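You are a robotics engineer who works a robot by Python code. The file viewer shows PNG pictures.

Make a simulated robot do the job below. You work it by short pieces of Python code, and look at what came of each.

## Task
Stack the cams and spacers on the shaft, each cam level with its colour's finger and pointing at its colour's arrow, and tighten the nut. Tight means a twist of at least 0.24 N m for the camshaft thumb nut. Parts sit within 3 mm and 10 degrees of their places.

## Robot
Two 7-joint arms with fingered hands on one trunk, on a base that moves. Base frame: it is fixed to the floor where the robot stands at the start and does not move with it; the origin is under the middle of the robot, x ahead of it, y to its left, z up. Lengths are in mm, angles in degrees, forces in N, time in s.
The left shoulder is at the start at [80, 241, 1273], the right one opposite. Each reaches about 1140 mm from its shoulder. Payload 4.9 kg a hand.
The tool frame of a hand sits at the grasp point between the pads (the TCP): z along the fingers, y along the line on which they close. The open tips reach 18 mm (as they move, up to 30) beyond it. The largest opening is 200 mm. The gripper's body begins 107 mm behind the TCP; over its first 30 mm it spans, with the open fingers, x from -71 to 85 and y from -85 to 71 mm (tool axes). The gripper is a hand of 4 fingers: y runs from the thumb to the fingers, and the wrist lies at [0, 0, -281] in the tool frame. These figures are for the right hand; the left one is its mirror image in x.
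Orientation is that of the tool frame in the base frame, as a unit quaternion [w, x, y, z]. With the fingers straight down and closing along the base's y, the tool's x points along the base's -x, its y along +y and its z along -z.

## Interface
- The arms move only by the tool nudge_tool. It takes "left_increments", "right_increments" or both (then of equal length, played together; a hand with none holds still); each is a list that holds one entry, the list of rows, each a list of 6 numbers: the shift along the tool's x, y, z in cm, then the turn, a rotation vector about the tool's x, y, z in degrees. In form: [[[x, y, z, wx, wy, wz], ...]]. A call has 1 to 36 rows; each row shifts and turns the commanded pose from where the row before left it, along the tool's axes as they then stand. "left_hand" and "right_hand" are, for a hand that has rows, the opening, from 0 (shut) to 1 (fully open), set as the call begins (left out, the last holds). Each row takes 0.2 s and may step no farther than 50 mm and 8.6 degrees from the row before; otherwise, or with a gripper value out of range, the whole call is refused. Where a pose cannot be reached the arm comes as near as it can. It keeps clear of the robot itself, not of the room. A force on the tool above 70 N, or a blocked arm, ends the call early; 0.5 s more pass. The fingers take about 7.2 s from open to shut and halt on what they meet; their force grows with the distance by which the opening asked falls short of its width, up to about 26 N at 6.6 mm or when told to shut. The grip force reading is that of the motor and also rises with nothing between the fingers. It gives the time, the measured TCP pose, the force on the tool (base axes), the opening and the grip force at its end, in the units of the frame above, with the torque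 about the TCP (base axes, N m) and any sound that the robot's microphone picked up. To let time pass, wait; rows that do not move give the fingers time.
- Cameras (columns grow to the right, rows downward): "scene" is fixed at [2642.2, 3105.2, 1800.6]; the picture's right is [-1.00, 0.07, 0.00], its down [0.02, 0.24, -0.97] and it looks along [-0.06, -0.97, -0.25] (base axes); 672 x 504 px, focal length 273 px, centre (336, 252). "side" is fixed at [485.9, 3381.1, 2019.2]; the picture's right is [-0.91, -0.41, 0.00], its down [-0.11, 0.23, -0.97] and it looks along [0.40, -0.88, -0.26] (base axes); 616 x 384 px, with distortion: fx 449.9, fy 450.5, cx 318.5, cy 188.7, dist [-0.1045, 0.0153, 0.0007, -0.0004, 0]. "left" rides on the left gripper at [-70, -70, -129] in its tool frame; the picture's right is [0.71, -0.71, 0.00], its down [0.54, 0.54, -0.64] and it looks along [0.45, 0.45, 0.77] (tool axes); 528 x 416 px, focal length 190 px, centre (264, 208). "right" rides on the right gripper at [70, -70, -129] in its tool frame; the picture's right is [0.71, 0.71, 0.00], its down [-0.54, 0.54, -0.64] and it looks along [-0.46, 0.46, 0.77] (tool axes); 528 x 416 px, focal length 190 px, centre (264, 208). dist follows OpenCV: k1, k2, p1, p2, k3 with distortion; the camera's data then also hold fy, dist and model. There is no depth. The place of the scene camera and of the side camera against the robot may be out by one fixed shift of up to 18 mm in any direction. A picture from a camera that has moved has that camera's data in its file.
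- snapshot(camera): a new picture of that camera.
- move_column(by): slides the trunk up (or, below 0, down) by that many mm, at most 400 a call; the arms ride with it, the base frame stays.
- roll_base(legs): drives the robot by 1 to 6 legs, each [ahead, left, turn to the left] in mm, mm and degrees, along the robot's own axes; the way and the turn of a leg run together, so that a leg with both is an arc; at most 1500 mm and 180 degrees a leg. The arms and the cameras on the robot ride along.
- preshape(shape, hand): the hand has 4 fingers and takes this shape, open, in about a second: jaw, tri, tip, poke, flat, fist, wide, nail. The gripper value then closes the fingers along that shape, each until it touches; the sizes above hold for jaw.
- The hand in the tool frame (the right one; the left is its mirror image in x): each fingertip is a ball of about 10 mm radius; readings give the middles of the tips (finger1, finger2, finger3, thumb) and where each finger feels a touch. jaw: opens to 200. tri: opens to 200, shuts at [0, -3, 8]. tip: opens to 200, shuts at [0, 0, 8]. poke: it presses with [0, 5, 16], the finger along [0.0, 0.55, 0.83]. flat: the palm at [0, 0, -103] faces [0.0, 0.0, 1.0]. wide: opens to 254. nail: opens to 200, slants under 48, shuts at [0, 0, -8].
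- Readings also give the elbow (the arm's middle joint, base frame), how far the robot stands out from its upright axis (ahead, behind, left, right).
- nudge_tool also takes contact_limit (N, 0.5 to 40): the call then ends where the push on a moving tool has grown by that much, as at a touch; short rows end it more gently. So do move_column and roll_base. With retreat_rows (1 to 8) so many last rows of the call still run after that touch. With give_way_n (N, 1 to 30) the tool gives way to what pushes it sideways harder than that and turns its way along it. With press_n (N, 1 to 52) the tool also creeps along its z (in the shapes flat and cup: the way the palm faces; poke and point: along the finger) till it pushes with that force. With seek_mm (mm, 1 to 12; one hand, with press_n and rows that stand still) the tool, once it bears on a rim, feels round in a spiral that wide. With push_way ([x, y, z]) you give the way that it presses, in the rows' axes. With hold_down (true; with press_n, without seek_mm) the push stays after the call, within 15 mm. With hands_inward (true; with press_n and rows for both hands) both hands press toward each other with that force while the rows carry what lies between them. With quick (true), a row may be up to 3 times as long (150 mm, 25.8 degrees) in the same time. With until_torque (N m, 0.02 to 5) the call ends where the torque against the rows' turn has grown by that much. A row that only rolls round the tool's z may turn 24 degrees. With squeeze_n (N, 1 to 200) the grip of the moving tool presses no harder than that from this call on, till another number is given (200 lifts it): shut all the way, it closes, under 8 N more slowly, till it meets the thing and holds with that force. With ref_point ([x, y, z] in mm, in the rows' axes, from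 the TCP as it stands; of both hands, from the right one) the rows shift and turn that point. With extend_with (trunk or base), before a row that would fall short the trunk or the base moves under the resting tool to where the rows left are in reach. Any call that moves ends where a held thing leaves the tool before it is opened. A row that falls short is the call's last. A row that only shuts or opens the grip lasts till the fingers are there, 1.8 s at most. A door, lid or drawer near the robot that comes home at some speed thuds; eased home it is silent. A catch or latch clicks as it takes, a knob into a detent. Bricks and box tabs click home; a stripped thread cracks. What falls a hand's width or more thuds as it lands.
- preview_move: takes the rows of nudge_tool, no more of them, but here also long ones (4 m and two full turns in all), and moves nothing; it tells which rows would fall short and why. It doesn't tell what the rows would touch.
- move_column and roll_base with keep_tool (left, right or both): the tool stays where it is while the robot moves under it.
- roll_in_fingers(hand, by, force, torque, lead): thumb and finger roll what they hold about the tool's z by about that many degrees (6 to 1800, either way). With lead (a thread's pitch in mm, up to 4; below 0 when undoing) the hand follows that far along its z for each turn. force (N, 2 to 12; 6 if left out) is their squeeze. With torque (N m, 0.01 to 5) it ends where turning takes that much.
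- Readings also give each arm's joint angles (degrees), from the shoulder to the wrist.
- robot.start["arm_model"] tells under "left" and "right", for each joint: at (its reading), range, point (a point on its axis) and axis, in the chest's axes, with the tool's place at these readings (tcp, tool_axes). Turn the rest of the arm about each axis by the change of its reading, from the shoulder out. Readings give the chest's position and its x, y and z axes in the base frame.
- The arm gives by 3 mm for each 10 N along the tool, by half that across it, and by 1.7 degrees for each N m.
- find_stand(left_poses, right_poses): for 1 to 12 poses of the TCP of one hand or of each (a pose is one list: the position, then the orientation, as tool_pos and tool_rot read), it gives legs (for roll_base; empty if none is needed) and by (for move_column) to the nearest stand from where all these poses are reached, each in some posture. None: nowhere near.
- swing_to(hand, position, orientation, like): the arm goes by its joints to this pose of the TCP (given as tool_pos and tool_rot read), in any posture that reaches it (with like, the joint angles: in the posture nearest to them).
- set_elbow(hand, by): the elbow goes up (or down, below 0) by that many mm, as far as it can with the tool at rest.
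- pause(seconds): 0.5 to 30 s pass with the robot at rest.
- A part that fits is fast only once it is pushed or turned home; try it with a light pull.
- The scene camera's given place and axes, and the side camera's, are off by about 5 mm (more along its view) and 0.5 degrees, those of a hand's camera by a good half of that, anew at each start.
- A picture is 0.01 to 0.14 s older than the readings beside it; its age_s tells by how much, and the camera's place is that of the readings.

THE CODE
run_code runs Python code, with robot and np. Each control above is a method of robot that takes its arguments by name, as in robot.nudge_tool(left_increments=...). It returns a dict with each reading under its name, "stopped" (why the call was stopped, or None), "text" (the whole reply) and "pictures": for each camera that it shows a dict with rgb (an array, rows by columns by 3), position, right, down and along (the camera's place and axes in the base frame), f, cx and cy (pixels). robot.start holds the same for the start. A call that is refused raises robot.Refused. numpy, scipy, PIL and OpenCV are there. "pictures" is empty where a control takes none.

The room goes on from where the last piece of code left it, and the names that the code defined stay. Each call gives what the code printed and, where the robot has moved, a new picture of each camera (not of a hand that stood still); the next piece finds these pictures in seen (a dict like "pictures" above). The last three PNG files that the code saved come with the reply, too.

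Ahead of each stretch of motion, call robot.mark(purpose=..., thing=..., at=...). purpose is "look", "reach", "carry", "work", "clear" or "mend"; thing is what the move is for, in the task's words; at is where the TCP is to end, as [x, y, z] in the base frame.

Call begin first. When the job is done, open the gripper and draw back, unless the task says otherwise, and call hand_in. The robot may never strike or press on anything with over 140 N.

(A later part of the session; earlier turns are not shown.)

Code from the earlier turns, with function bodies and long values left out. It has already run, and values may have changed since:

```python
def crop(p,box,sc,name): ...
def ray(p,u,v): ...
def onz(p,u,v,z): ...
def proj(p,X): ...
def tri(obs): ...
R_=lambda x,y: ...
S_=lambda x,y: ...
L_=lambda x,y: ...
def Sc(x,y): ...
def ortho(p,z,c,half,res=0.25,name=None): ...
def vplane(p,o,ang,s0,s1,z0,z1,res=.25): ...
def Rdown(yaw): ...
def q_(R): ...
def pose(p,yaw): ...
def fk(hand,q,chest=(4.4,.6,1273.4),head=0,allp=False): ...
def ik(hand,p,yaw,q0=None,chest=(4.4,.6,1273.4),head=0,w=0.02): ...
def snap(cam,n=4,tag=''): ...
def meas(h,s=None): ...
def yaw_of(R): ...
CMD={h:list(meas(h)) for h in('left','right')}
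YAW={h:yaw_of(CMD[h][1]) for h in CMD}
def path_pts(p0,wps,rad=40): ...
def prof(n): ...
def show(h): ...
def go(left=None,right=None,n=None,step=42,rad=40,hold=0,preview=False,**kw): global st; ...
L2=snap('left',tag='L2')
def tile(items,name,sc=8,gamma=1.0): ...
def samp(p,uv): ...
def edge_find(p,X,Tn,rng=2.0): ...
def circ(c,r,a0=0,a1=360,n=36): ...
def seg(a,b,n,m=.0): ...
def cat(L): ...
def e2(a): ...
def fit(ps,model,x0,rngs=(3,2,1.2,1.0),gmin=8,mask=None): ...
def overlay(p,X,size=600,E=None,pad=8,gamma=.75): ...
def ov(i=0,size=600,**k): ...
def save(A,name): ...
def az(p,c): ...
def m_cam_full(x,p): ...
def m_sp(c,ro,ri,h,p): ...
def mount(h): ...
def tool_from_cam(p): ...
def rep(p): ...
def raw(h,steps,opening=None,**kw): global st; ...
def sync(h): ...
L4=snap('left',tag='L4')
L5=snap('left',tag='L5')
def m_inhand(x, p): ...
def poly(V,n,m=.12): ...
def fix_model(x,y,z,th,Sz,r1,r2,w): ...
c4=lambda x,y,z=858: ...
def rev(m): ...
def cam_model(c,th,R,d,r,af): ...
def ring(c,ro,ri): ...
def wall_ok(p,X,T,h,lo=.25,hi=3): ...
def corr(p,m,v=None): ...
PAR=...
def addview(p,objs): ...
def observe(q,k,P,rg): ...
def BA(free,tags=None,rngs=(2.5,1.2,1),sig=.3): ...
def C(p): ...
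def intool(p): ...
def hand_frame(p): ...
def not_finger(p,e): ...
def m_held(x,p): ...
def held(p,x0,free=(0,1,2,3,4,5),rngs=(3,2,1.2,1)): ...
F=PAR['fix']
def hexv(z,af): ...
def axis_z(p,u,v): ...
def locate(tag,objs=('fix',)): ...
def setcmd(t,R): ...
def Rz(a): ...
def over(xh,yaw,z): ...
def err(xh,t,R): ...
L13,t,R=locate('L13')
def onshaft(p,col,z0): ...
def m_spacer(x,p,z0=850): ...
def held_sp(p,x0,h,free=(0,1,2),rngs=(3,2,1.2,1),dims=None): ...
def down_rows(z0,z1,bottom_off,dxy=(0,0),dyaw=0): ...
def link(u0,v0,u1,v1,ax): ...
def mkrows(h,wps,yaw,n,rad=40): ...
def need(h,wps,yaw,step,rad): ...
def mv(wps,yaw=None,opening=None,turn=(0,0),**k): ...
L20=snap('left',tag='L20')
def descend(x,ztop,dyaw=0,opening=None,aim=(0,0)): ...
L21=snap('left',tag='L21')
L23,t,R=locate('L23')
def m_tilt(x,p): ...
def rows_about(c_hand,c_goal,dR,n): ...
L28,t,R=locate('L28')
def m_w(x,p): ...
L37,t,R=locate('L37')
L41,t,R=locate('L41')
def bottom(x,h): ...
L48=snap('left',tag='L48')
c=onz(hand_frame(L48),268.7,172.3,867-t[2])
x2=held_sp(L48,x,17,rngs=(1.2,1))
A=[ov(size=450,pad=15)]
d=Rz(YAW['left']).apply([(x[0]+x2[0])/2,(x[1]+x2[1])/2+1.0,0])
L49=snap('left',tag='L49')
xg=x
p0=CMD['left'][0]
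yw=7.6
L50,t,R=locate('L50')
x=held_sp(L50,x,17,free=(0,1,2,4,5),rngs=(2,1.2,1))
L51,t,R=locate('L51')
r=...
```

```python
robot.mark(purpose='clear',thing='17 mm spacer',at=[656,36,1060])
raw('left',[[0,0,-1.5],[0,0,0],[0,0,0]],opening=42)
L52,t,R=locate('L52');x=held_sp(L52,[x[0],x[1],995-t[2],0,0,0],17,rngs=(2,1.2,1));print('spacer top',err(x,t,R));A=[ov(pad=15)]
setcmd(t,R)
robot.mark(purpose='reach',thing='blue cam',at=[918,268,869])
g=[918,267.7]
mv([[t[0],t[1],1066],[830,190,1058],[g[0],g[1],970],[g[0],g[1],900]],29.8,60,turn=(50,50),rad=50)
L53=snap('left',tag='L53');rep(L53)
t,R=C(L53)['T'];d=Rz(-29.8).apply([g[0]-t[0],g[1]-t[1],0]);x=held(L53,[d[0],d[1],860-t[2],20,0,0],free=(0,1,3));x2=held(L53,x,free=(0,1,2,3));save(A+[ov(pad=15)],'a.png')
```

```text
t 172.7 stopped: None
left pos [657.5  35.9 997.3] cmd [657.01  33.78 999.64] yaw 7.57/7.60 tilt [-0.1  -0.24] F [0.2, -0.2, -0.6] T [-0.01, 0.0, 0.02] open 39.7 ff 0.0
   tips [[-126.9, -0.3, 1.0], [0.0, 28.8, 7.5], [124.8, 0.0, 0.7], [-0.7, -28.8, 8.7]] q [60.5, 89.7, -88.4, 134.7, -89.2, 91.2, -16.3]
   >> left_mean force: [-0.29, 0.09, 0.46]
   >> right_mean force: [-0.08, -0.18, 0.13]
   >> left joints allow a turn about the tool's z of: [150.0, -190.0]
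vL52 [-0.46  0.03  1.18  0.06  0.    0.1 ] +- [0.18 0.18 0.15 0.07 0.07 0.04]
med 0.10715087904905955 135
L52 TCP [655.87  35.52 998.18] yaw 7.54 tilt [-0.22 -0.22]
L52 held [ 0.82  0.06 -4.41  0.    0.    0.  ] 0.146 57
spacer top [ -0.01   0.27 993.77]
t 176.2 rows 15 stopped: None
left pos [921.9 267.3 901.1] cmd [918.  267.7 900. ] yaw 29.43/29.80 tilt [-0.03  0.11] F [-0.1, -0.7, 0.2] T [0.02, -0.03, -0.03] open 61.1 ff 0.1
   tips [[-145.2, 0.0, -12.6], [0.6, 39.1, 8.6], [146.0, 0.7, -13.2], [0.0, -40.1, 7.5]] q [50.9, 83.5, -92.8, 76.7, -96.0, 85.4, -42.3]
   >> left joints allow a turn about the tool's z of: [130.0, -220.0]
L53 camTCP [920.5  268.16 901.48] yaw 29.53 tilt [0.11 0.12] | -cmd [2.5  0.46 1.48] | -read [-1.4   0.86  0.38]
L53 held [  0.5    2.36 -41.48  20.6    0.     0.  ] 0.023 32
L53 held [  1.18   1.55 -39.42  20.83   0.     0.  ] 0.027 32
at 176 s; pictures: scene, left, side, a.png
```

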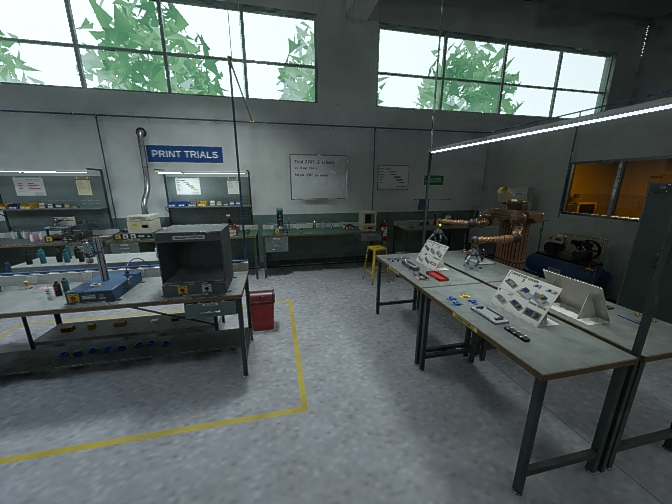

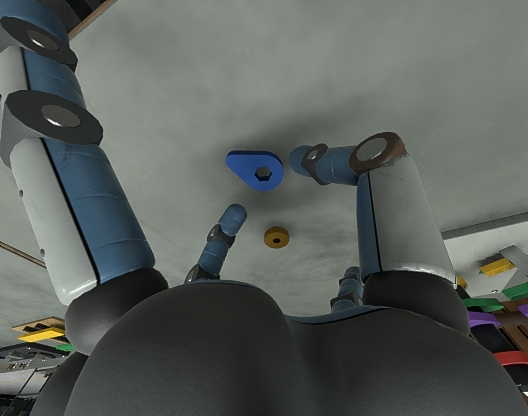

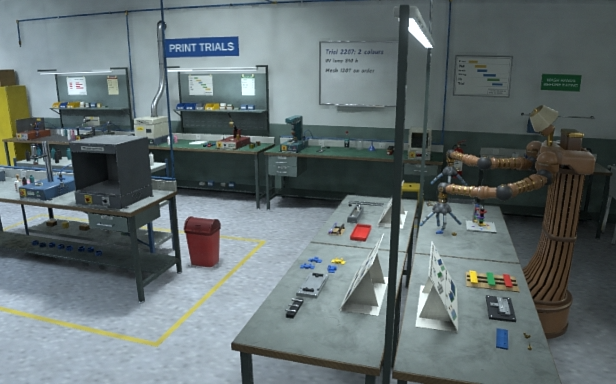

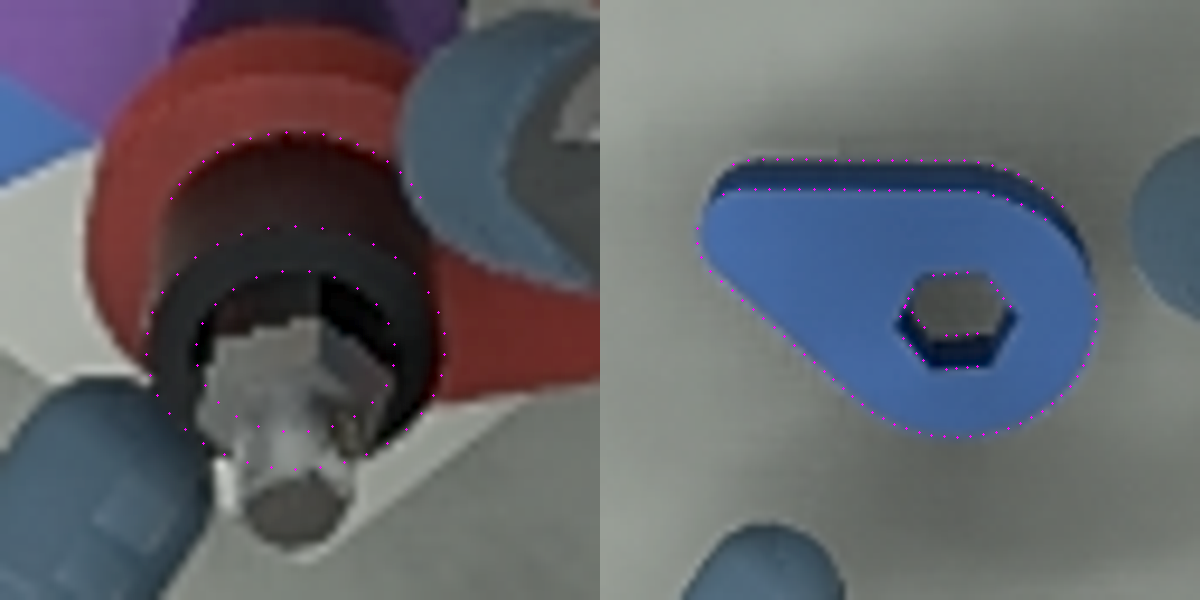

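```python
_nf=not_finger;MASKPIC=[L2]
def not_finger(p,e): return _nf(MASKPIC[0] or p,e)
x=held(L53,x,free=(0,1,3));x2=held(L53,x,free=(0,1,2,3))
descend((x+x2)/2,-8.5,opening=54,aim=(0,-1.2))
assert CMD['left'][0][2]<873
raw('left',[[0,0,0]]*5,opening=28,squeeze_n=7)
MASKPIC[0]=L5
L54=snap('left',tag='L54');rep(L54);x=held(L54,[0,-1.2,-8.9,20.6,0,0]);save([ov(pad=15)],'a.png')
tile([(L54,280,258,20),(L53,277,237,20),(L21,313,265,20)],'b.png',12,.7)
```

```text
L53 held [  0.28   2.36 -41.48  20.27   0.     0.  ] 0.102 120
L53 held [  0.51   2.06 -40.79  20.3    0.     0.  ] 0.097 122
t 178.9 stopped: stopped in row 10 (left hand): the force on the tool changed by as much as was asked; the commanded pose now lies on the row's line, as far along as the tool got
left pos [919.2 270.  869.1] cmd [918.98 270.52 869.03] yaw 29.43/29.52 tilt [0.11 0.03] F [-0.1, 0.3, 1.2] T [-0.06, -0.02, -0.01] open 53.8 ff 0.1
   tips [[-146.3, 0.3, -14.3], [-0.2, 37.0, 8.0], [146.0, 0.1, -13.9], [-0.1, -37.4, 8.1]] q [50.8, 81.6, -94.4, 75.6, -97.4, 83.3, -43.0]
   >> left_touch: [-, -, -, [2.0, -39.3, 18.9]]
   >> left joints allow a turn about the tool's z of: [120.0, -220.0]
   >> stopped in row 10 (left hand): the force on the tool changed by as much as was asked; the commanded pose now lies on the row's line, as far along as the tool got
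t 180.8 stopped: None
left pos [919.1 270.1 868.7] cmd [918.98 270.52 869.03] yaw 29.43/29.52 tilt [0.11 0.03] F [0.8, 0.4, 0.0] T [-0.02, 0.0, -0.02] open 39.3 ff 6.7
   tips [[-115.8, -0.5, 6.1], [0.9, 28.0, 7.8], [116.7, 0.2, 4.5], [-0.4, -27.8, 7.8]] q [50.8, 81.6, -94.4, 75.6, -97.4, 83.3, -43.0]
   >> left_mean force: [-0.1, 0.05, 0.69]
   >> left_touch: [-, [-1.5, 21.0, 8.5], -, [1.0, -20.8, 9.4]]
   >> right_mean force: [-0.09, -0.18, -0.04]
   >> left joints allow a turn about the tool's z of: [120.0, -220.0]
L54 camTCP [919.03 270.69 868.68] yaw 29.53 tilt [0.21 0.04] | -cmd [ 0.05  0.17 -0.35] | -read [-0.07  0.59 -0.02]
L54 held [ 0.48 -0.91 -9.   19.79  1.44  0.48] 0.108 113
at 181 s; pictures: scene, left, side, a.png, b.png
```

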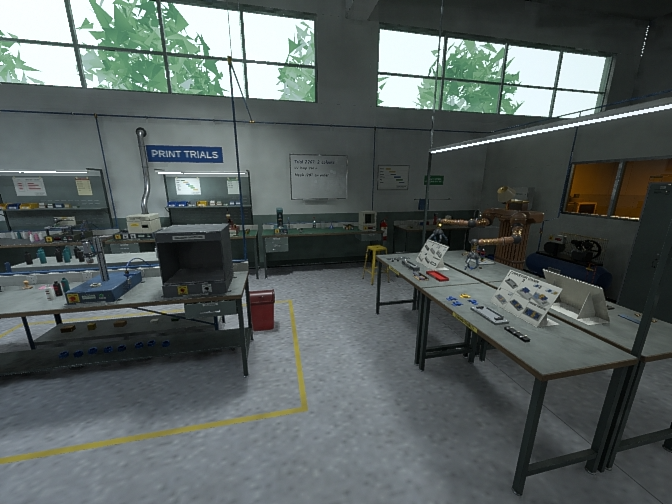

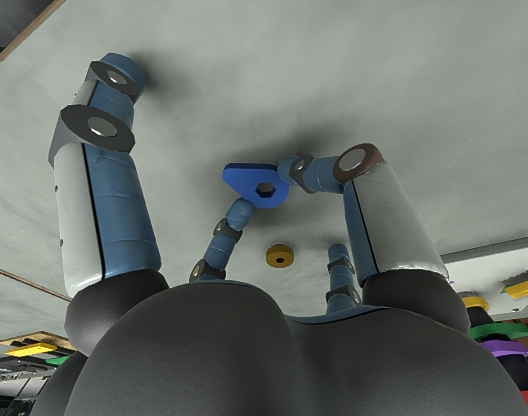

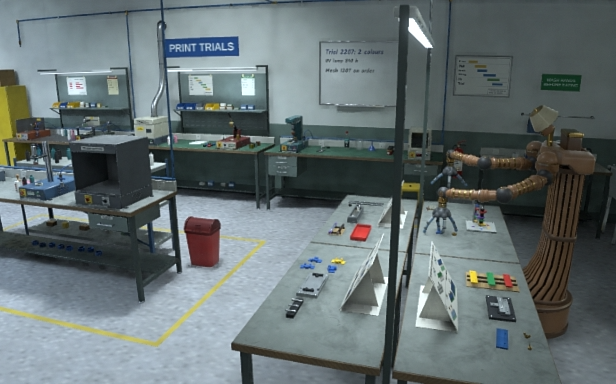

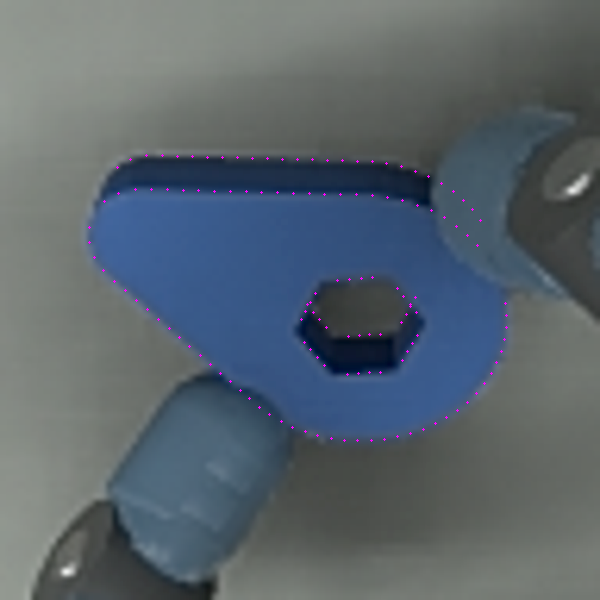

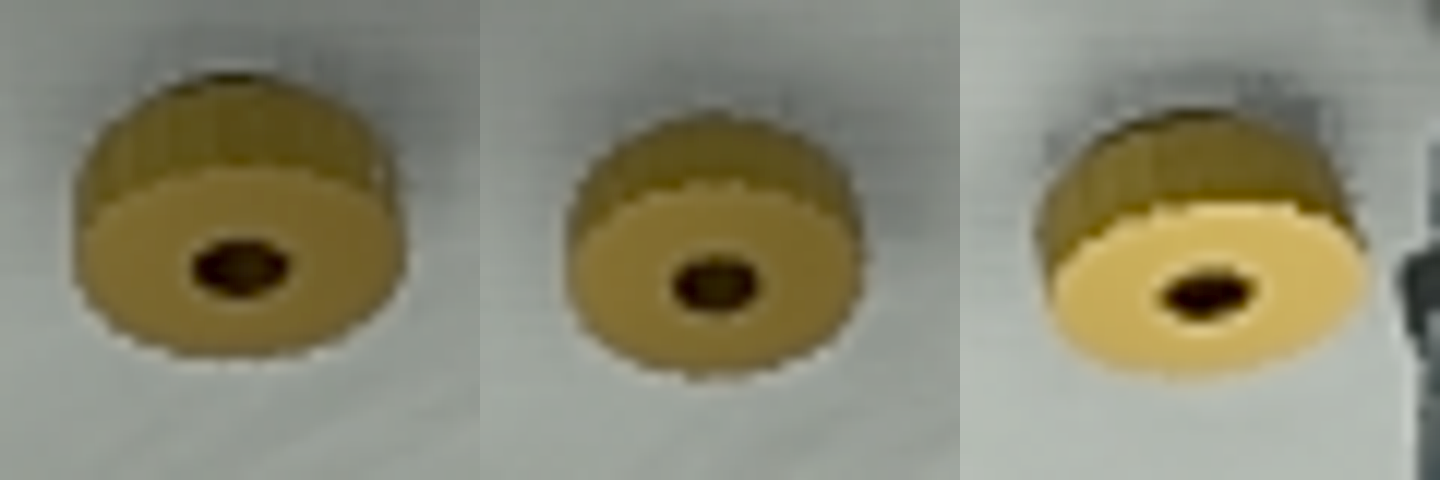

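```python
robot.mark(purpose='carry',thing='blue cam',at=[656,35,1015])
p0=CMD['left'][0];yw=F[3]+90-x[3]
mv([[p0[0],p0[1],980],[830,190,1062],over(x,yw,1062),over(x,yw,1041)],yw,turn=(50,20),rad=55)
L55,t,R=locate('L55');x=held(L55,x);print('err',err(x,t,R),err(bottom(x,10),t,R),'nose',yaw_of(R)+x[3],F[3]+90);A=[ov(pad=25)]
A.append(overlay(C(L55),fix_model(*F)[0]));save(A,'a.png')
```

```text
t 184.4 rows 16 stopped: None
left pos [ 656.8   32.6 1041.9] cmd [ 655.69   35.11 1041.  ] yaw 79.04/78.92 tilt [0. 0.] F [-0.1, -0.5, 0.1] T [0.01, -0.01, 0.0] open 39.3 ff 6.7
   tips [[-115.8, -0.5, 6.1], [0.9, 28.0, 7.8], [114.5, 0.4, 6.0], [-0.4, -27.8, 7.8]] q [60.2, 94.4, -84.1, 134.7, -83.1, 91.1, 55.8]
   >> left_touch: [-, [-1.8, 20.5, 9.2], -, [0.7, -21.0, 9.6]]
   >> left joints allow a turn about the tool's z of: [220.0, -120.0]
vL55 [-1.64 -0.3   1.17  0.    0.07  0.06] +- [0.24 0.24 0.22 0.07 0.07 0.04]
med 0.18361420582328977 143
L55 TCP [ 654.04   31.53 1042.08] yaw 79.14 tilt [-0.11 -0.05]
L55 held [ 0.67 -1.04 -8.88 19.81  1.55  0.21] 0.174 100
err [  -1.5    -3.42 1033.2 ] [  -1.6    -3.69 1023.2 ] nose 98.94696638544647 98.70600168644681
at 184 s; pictures: scene, left, side, a.png
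```

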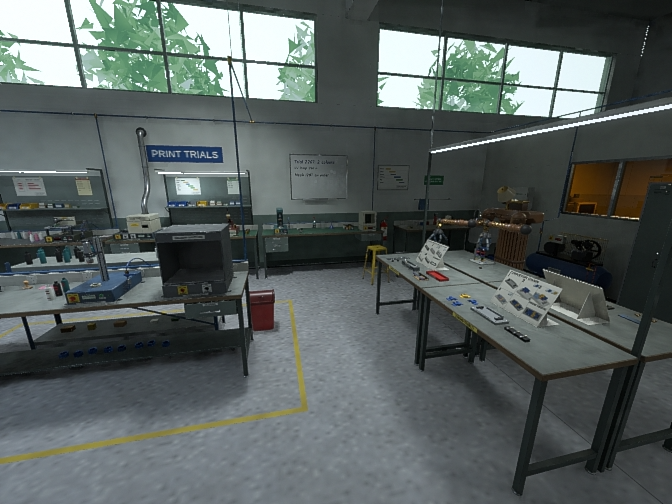

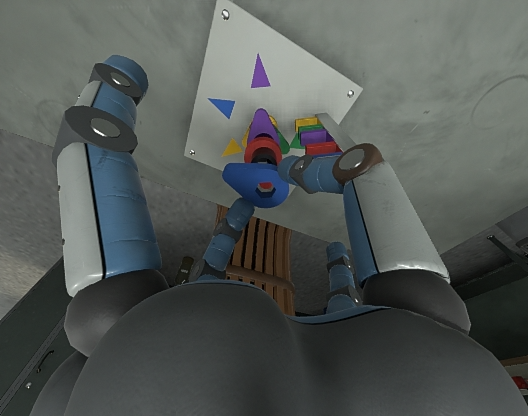

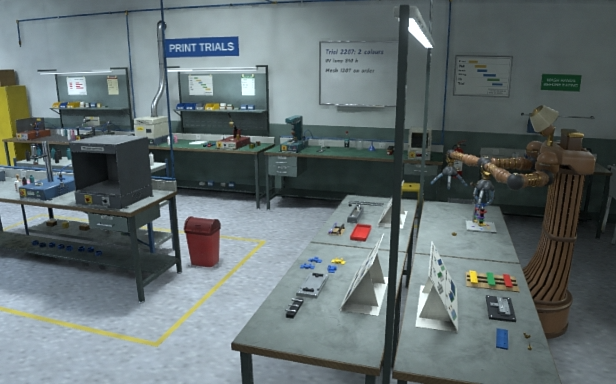

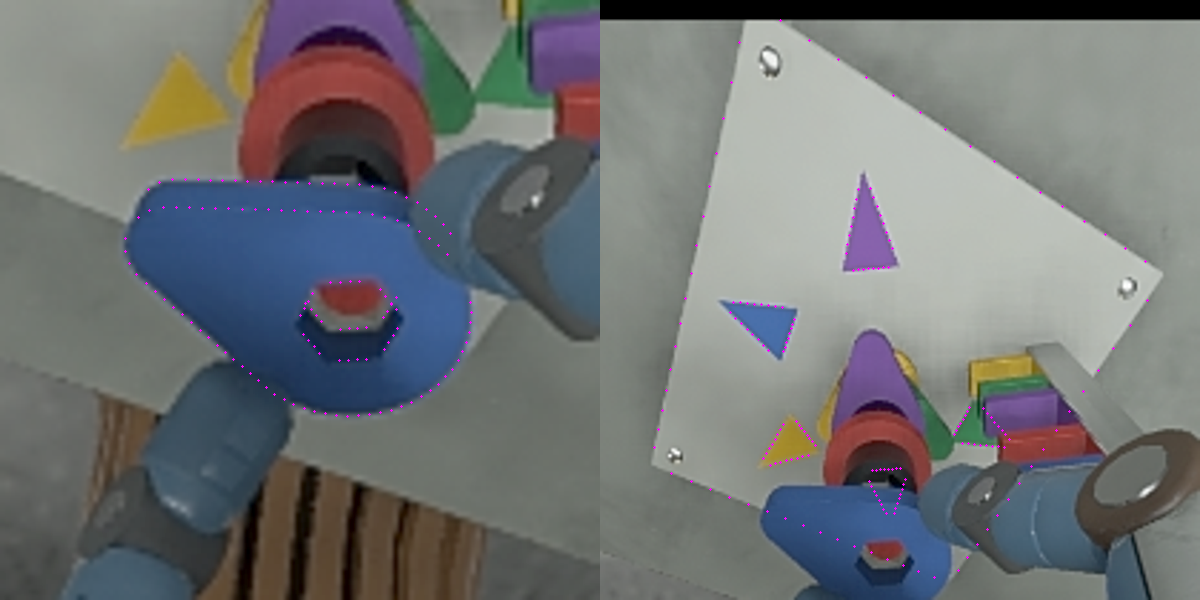

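```python
raw('left',[[.9,2.0,-2.5,-.1],[.6,1.5,-3.5,-.1],[0,0,-4.5],[0,0,-4.5],[0,0,-4],[0,0,-3],[0,0,-2.5],[0,0,-2],[0,0,-1.5],[0,0,-1]],contact_limit=4)
L56,t,R=locate('L56');x=held(L56,x);print('top',err(x,t,R),'nose',yaw_of(R)+x[3]);save([ov(pad=25,size=800)],'a.png')
```

```text
t 186.7 stopped: None
left pos [ 657.6   37.3 1014.3] cmd [ 657.19   38.61 1012.  ] yaw 78.97/78.72 tilt [ 0.07 -0.09] F [-0.4, -0.6, 1.8] T [-0.01, 0.0, 0.0] open 39.3 ff 6.8
   tips [[-115.8, -0.5, 6.1], [0.9, 28.7, 7.6], [114.5, 0.4, 6.0], [-0.4, -27.8, 7.8]] q [60.8, 92.6, -87.6, 134.7, -86.8, 89.8, 54.9]
   >> left_touch: [-, [0.3, 21.2, 8.0], -, [0.9, -21.0, 7.4]]
   >> left joints allow a turn about the tool's z of: [220.0, -120.0]
vL56 [-1.05 -1.46  0.75 -0.07  0.05  0.02] +- [0.2  0.2  0.2  0.07 0.07 0.04]
med 0.18450501021960147 130
L56 TCP [ 655.61   36.09 1013.77] yaw 79.00 tilt [-0.06 -0.17]
L56 held [ 0.29 -0.9  -8.65 20.56  0.83 -0.24] 0.1 98
top [  -0.13    0.77 1005.12] nose 99.56906019517953
at 187 s; pictures: scene, left, side, a.png
```

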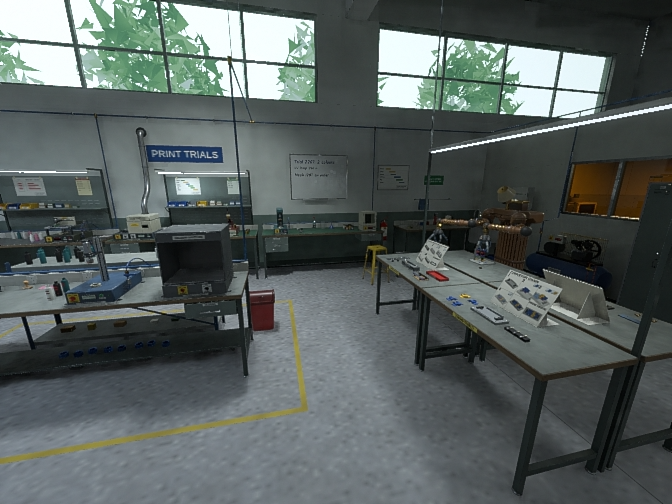

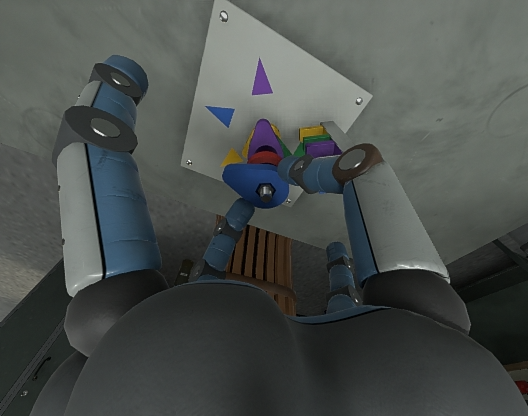

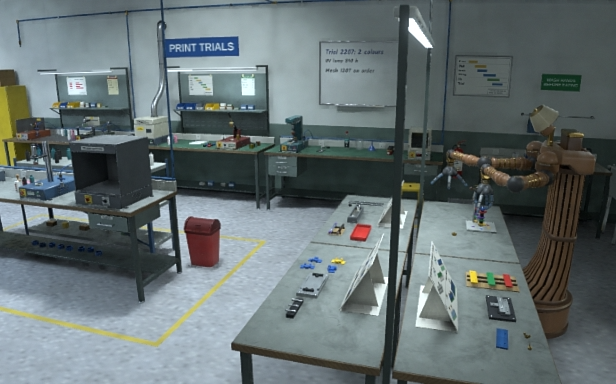

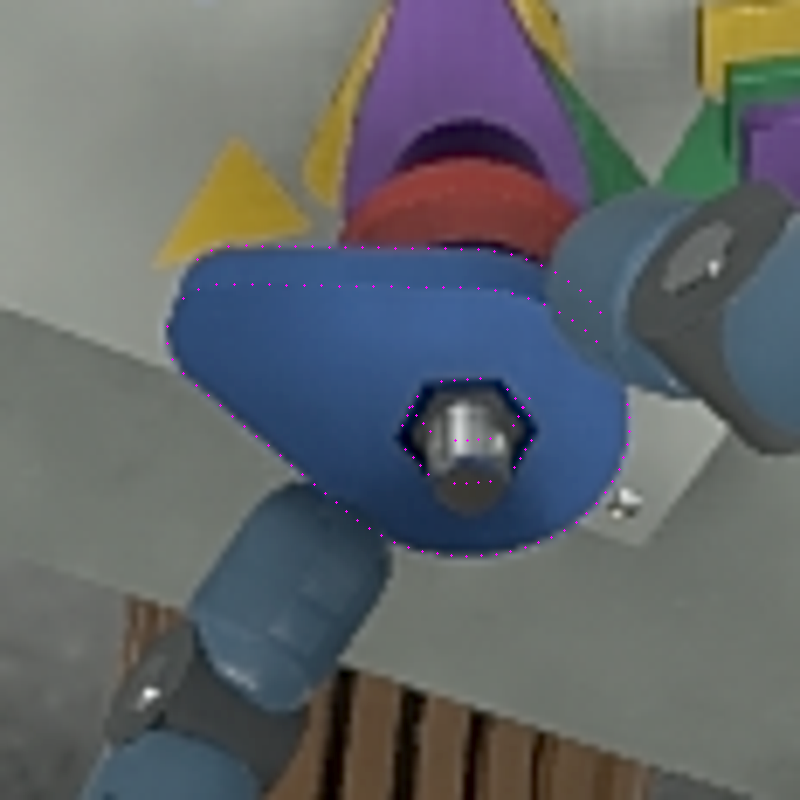

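```python
robot.mark(purpose='clear',thing='blue cam',at=[656,36,1055])
raw('left',[[0,0,0]]*3,opening=52)
MASKPIC[0]=L4
L57,t,R=locate('L57');x=held(L57,x);print('blue top',err(x,t,R),'nose',yaw_of(R)+x[3]);A=[ov(pad=15)]
setcmd(t,R);MASKPIC[0]=None
robot.mark(purpose='reach',thing='thumb nut',at=[819,278,870])
g=PAR['nut']
mv([[t[0],t[1],1062],[775,212,1056],[g[0],g[1],975],[g[0],g[1],900]],79,52,rad=45)
L58=snap('left',tag='L58');rep(L58)
t,R=C(L58)['T'];d=Rz(-79).apply([g[0]-t[0],g[1]-t[1],0]);ND=PAR['ns'][:2]
x=held_sp(L58,[d[0],d[1],865-t[2],0,0,0],10,free=(0,1),dims=ND);x2=held_sp(L58,x,10,dims=ND,rngs=(1.2,1));save(A+[ov(pad=15)],'a.png')
```

```text
t 188.4 stopped: None
left pos [ 658.2   37.7 1013. ] cmd [ 657.19   38.61 1012.  ] yaw 78.97/78.72 tilt [ 0.16 -0.02] F [-0.6, 0.6, 0.1] T [0.02, -0.01, 0.02] open 52.0 ff 0.0
   tips [[-145.7, 0.5, -12.9], [-0.5, 34.9, 7.7], [146.0, 0.5, -12.8], [0.7, -35.8, 8.4]] q [60.8, 92.6, -87.7, 134.7, -86.8, 89.8, 55.0]
   >> left_mean force: [-0.05, -0.61, 0.88]
   >> right_mean force: [0.06, 0.1, -0.04]
   >> left joints allow a turn about the tool's z of: [220.0, -120.0]
vL57 [-1.74 -1.25  0.24 -0.07  0.08  0.02] +- [0.2  0.2  0.19 0.07 0.07 0.04]
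med 0.19096770944243696 135
L57 TCP [ 655.52   36.39 1012.95] yaw 78.99 tilt [-0.04 -0.15]
L57 held [-0.15 -1.03 -7.66 19.51  0.13  0.4 ] 0.108 113
blue top [  -0.18    0.62 1005.29] nose 98.49879614910536
t 191.4 rows 13 stopped: None
left pos [822.3 279.9 900.7] cmd [819.1  278.46 900.  ] yaw 78.97/79.00 tilt [ 0.07 -0.09] F [0.2, -0.2, -0.3] T [0.01, -0.02, -0.02] open 52.0 ff 0.1
   tips [[-146.3, -0.7, -14.3], [-0.5, 34.9, 7.7], [143.7, -0.3, -11.3], [0.7, -35.8, 8.4]] q [63.8, 83.9, -95.2, 94.8, -96.7, 85.2, 12.6]
   >> left joints allow a turn about the tool's z of: [180.0, -160.0]
L58 camTCP [820.73 279.47 900.53] yaw 79.03 tilt [-0.08 -0.11] | -cmd [1.63 1.01 0.53] | -read [-1.57 -0.43 -0.17]
L58 held [ -0.39   1.74 -35.53   0.     0.     0.  ] 0.109 76
L58 held [ -0.66   2.01 -36.2    0.     0.     0.  ] 0.112 77
at 191 s; pictures: scene, left, side, a.png
```

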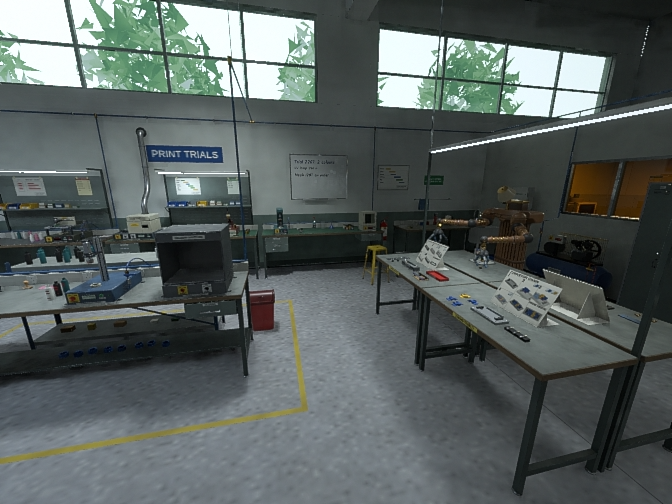

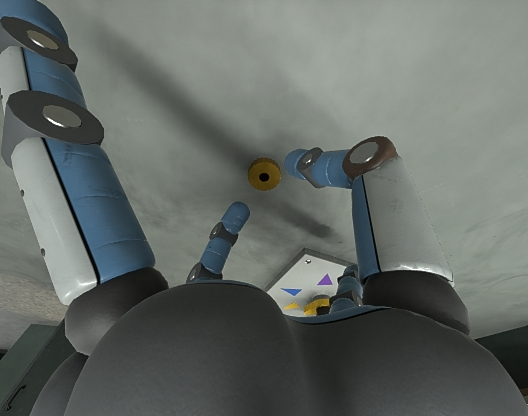

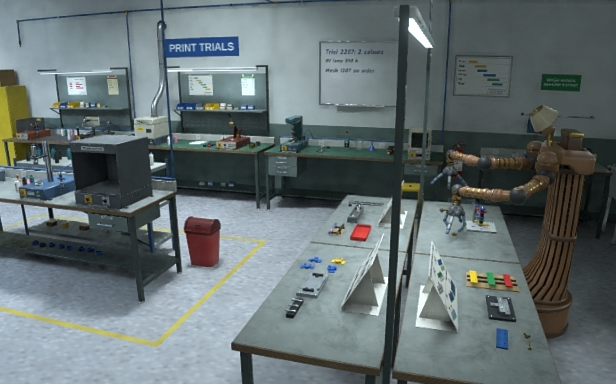

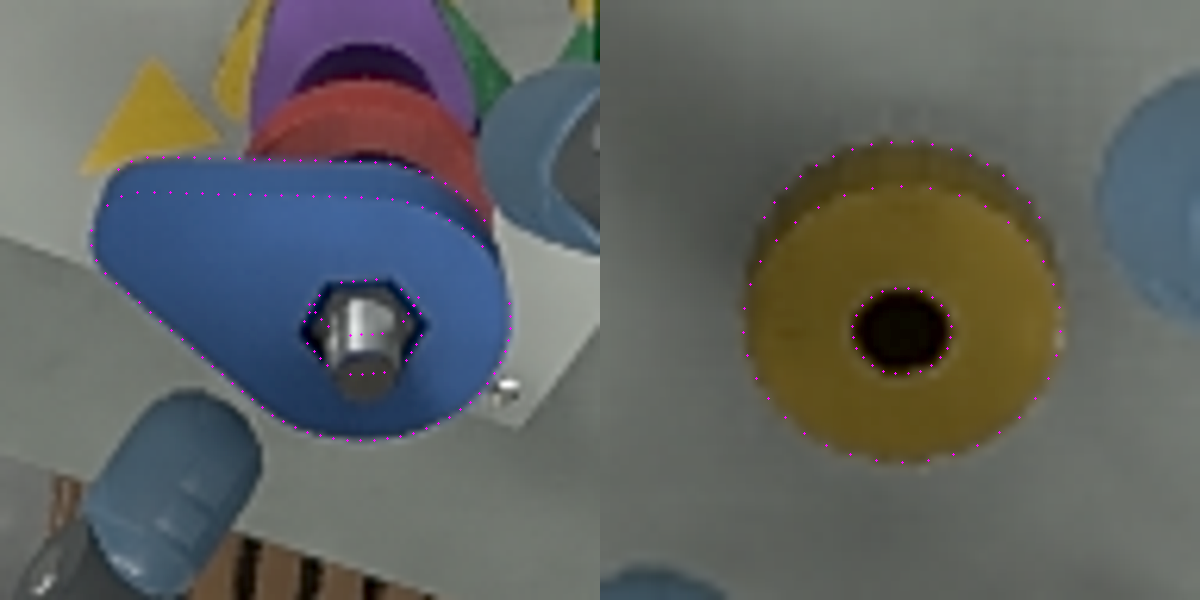

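```python
descend((x+x2)/2,-4.8,opening=46,aim=(0,-1.1))
raw('left',[[0,0,0]]*4,opening=21,squeeze_n=8)
L59=snap('left',tag='L59');rep(L59);x=held_sp(L59,[0,-1.1,-4.8,0,0,0],10,dims=ND);x=held_sp(L59,x,10,free=(0,1,2,4,5),dims=ND,rngs=(1.2,1));xg=x;save([ov(pad=15)],'a.png')
tile([(L37,267,253,18),(L23,267,287,18),(L13,271,289,18)],'b.png',13,.55)
```

```text
t 193.6 stopped: None
left pos [818.1 280.  869.9] cmd [816.08 278.51 868.94] yaw 78.97/79.00 tilt [ 0.16 -0.02] F [-0.1, -0.3, 0.5] T [-0.03, -0.02, 0.0] open 45.6 ff 0.1
   tips [[-145.5, -0.4, -12.8], [-0.4, 32.3, 8.3], [143.3, -0.7, -11.0], [-0.1, -32.5, 8.4]] q [64.1, 82.1, -97.3, 94.5, -98.7, 83.2, 12.4]
   >> left joints allow a turn about the tool's z of: [180.0, -170.0]
t 195.3 stopped: None
left pos [818.1 280.2 869.8] cmd [816.08 278.51 868.94] yaw 78.97/79.00 tilt [ 0.16 -0.02] F [0.5, -0.1, 0.4] T [0.02, 0.03, 0.02] open 30.2 ff 8.0
   tips [[-120.4, -0.5, 4.2], [-0.1, 24.5, 8.3], [124.0, -0.2, 2.9], [0.8, -23.9, 7.1]] q [64.1, 82.1, -97.3, 94.5, -98.7, 83.2, 12.4]
   >> left_mean force: [0.02, -0.2, -0.04]
   >> left_touch: [-, [0.8, 16.1, 7.7], -, [-1.5, -17.2, 6.7]]
   >> right_mean force: [-0.12, -0.15, -0.16]
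   >> left joints allow a turn about the tool's z of: [180.0, -170.0]
L59 camTCP [817.   280.05 869.24] yaw 79.11 tilt [-0.09 -0.12] | -cmd [0.92 1.54 0.3 ] | -read [-1.1  -0.15 -0.56]
L59 held [-0.37 -1.22 -4.74  0.    0.    0.  ] 0.197 61
L59 held [-0.23 -1.37 -4.37  0.   -0.32 -0.98] 0.162 61
at 195 s; pictures: scene, left, side, a.png, b.png
```

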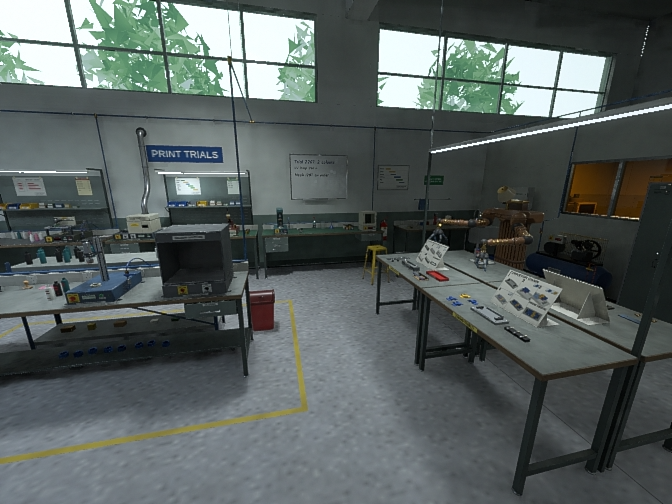

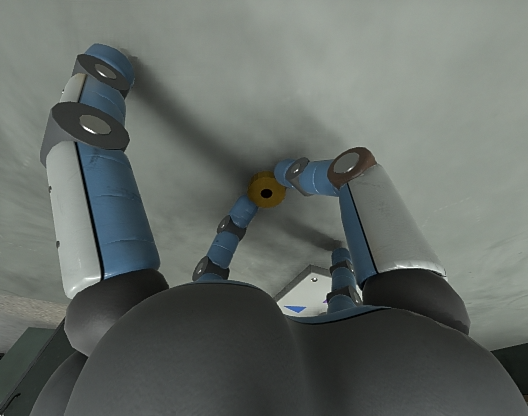

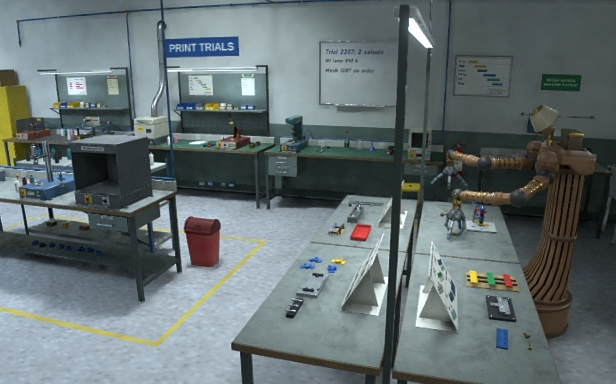

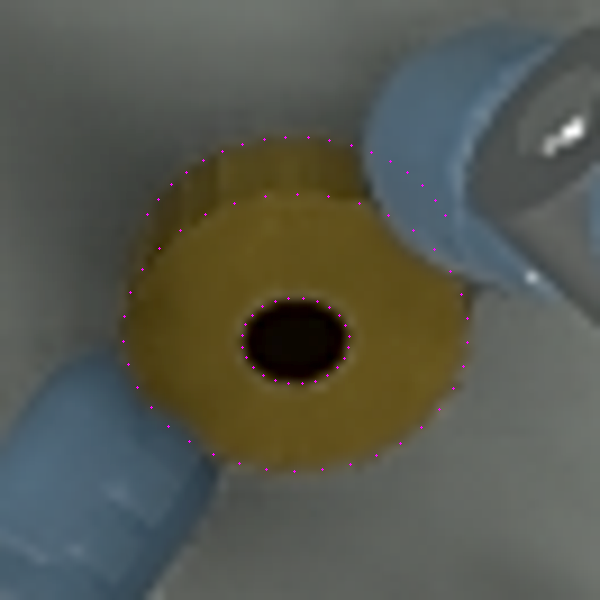

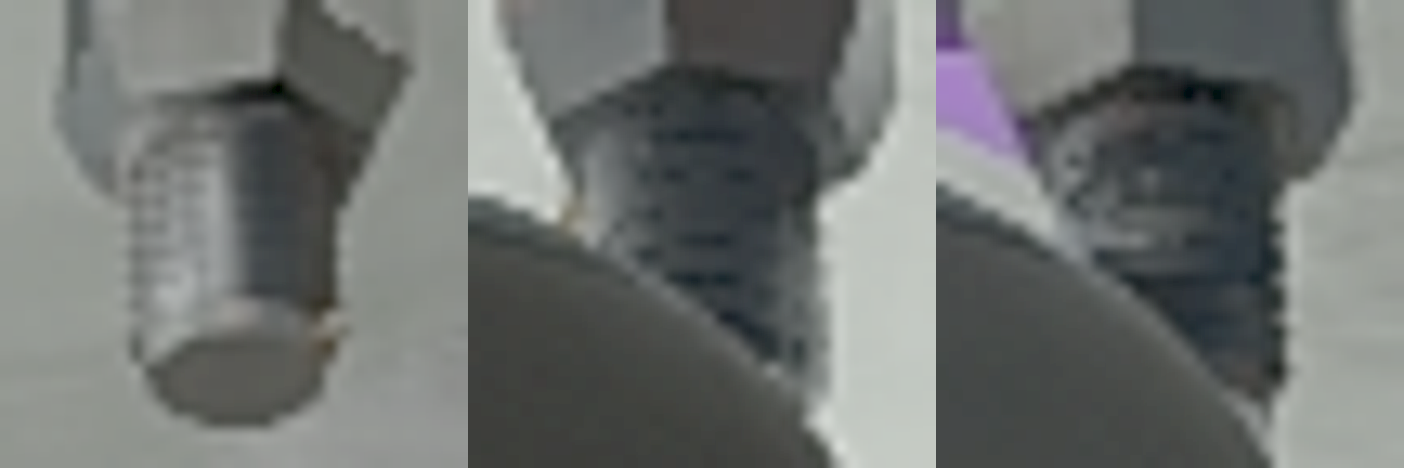

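```python
robot.mark(purpose='carry',thing='thumb nut',at=[657,35,1033])
x=np.array([-.3,-1.3,-4.6,0,0,0]);setcmd(*C(L59)['T'])
p0=CMD['left'][0];yw=170;a=[[p0[0],p0[1],1000],[775,212,1072],over(x,yw,1072)]
mv(a,yw,turn=(40,10),rad=55,preview=True)
mv(a,yw,turn=(40,10),rad=55)
L60,t,R=locate('L60');x2=held_sp(L60,x,10,free=(0,1,2,4,5),dims=ND,rngs=(2,1.2,1));A=[ov(pad=22,size=700)];print('err',err(x,t,R),err(x2,t,R),err(bottom(x2,15),t,R))
q=C(L60);A.append(overlay(q,np.vstack([circ([F[0],F[1],1014.5],4.2,n=16)[0],cam_model([F[0],F[1],1005],98.7,*PAR['cs'])[0][:76]]),700));save(A,'a.png')
```

```text
every row is in reach
left fingertips at the last pose, as now bent (base frame): [[539.0, 54.0, 1067.0], [653.0, 9.0, 1063.0], [779.0, 11.0, 1068.0], [661.0, 56.0, 1064.0]]
t 199.6 rows 19 stopped: None
left pos [ 658.3   33.6 1070.2] cmd [ 656.15   34.17 1072.  ] yaw 169.45/170.00 tilt [0.15 0.33] F [0.6, 0.2, -0.8] T [-0.03, 0.01, 0.02] open 30.3 ff 7.6
   tips [[-115.9, 1.0, 6.6], [-0.1, 24.5, 8.3], [114.6, 0.4, 5.7], [-0.2, -24.4, 7.3]] q [60.6, 99.3, -82.2, 134.0, -78.5, 89.2, 145.4]
   >> left_touch: [-, [0.4, 15.6, 7.7], -, [-0.8, -17.6, 7.1]]
   >> left joints allow a turn about the tool's z of: [320.0, -30.0]
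vL60 [-0.22 -1.36  0.73 -0.09  0.02  0.05] +- [0.26 0.26 0.21 0.07 0.07 0.04]
med 0.10133051465642368 156
L60 TCP [ 656.77   30.9  1070.51] yaw 169.54 tilt [0.27 0.13]
L60 held [ 0.51 -1.96 -3.25  0.   -0.69 -0.76] 0.16 52
err [   0.65   -3.26 1065.91] [  -0.03   -2.47 1067.26] [  -0.1    -2.21 1052.26]
at 200 s; pictures: scene, left, side, a.png
```

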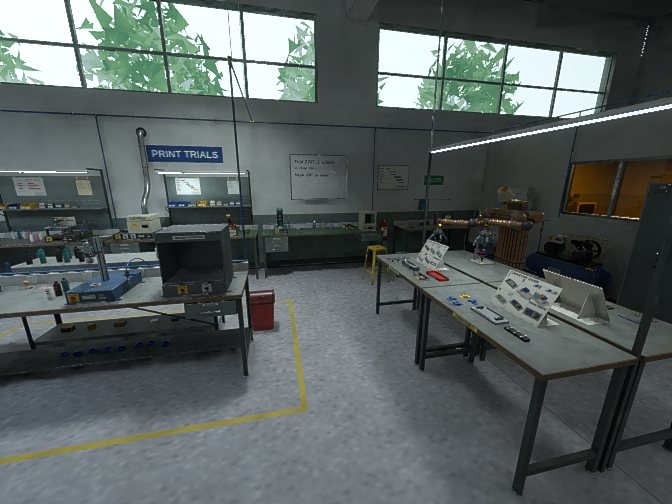

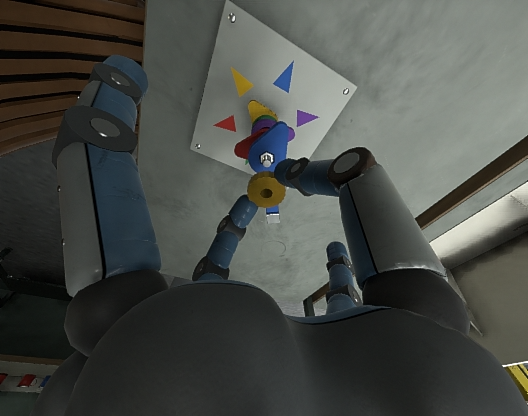

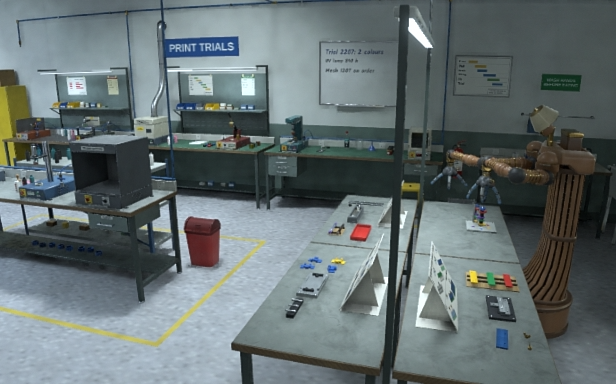

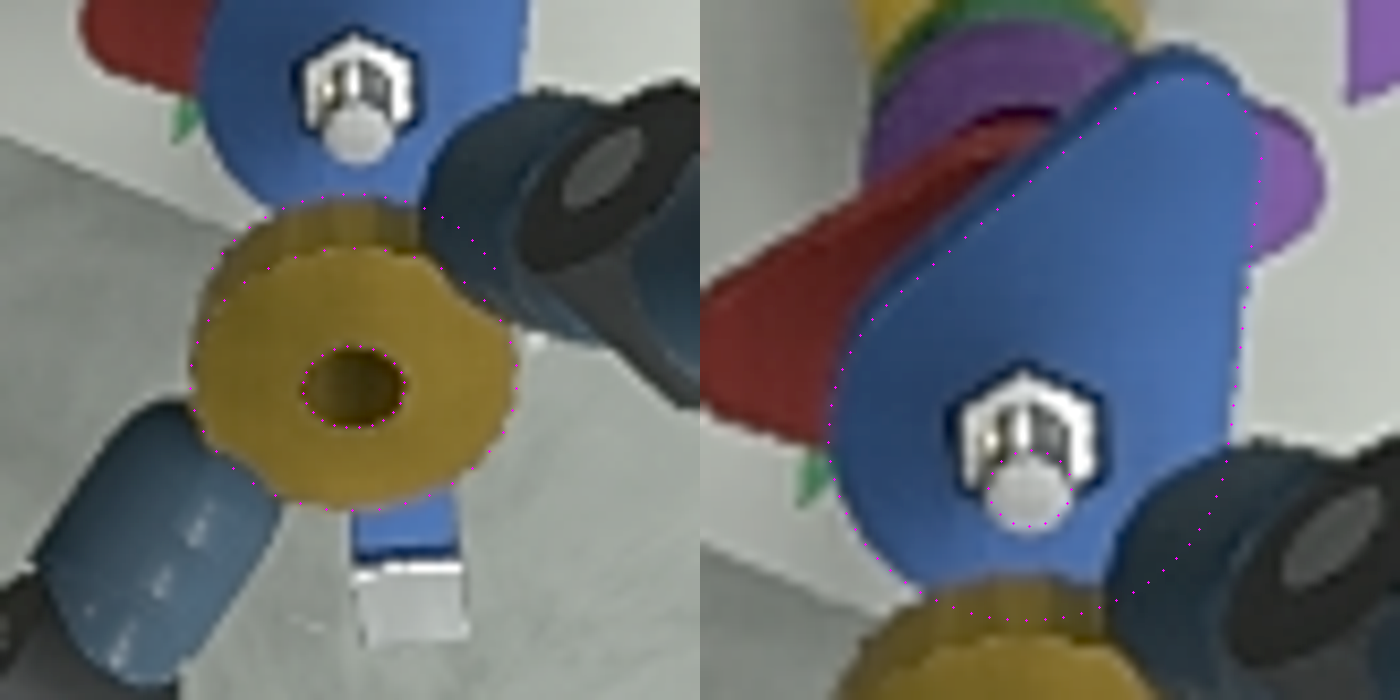

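```python
x=held_sp(L60,[-.2,-1.3,-4.4,0,0,0],10,free=(0,1),dims=ND,rngs=(1.2,1));e=err(x,t,R);print(e)
p0=CMD['left'][0];d=np.array([-e[0],-e[1],0])
mv([p0+d+[0,0,-14],p0+d+[0,0,1036.8-t[2]]],step=10,rad=10)
L61,t,R=locate('L61');x=held_sp(L61,x,10,free=(0,1),dims=ND,rngs=(1.2,1));x2=held_sp(L61,x,10,free=(0,1,2,4,5),dims=ND,rngs=(1.2,1));print('err',err(x,t,R),err(bottom(x2,15),t,R));A=[ov(pad=22,size=700)]
q=C(L61);print('blue',fit(q,lambda x,p:tuple(a[:76] for a in cam_model([F[0]+x[0],F[1]+x[1],1005.2],x[2],*PAR['cs'])),[0,0,98.7],rngs=(1.2,1),gmin=6));A.append(ov(size=700));save(A,'a.png')
```

```text
L60 held [-0.09 -1.41 -4.4   0.    0.    0.  ] 0.134 51
[   0.47   -3.12 1066.11]
t 201.1 rows 6 stopped: None
left pos [ 657.    36.6 1037.9] cmd [ 655.68   37.29 1038.29] yaw 170.02/170.00 tilt [0.02 0.23] F [-0.5, 0.7, -0.5] T [0.03, 0.02, 0.02] open 30.3 ff 8.4
   tips [[-115.9, 1.0, 6.6], [0.0, 23.1, 7.9], [114.6, 0.4, 5.7], [-0.2, -24.4, 7.3]] q [60.8, 97.4, -86.4, 134.6, -82.6, 87.5, 145.8]
   >> left_touch: [-, [0.7, 16.2, 8.1], -, [-0.6, -17.2, 6.9]]
   >> left joints allow a turn about the tool's z of: [310.0, -30.0]
vL61 [-0.73 -1.47  0.89 -0.06  0.03  0.07] +- [0.23 0.22 0.19 0.07 0.07 0.04]
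med 0.10895941371027915 154
L61 TCP [ 657.31   34.1  1038.13] yaw 170.00 tilt [ 0.1  -0.07]
L61 held [-0.05 -1.5  -4.4   0.    0.    0.  ] 0.134 53
L61 held [ 1.08 -2.55 -2.17  0.   -1.34  0.07] 0.153 54
err [   0.96    0.16 1033.73] [  -0.3     1.42 1020.95]
blue (array([-0.3 ,  0.54, 98.7 ]), 0.135, 35)
at 201 s; pictures: scene, left, side, a.png
```

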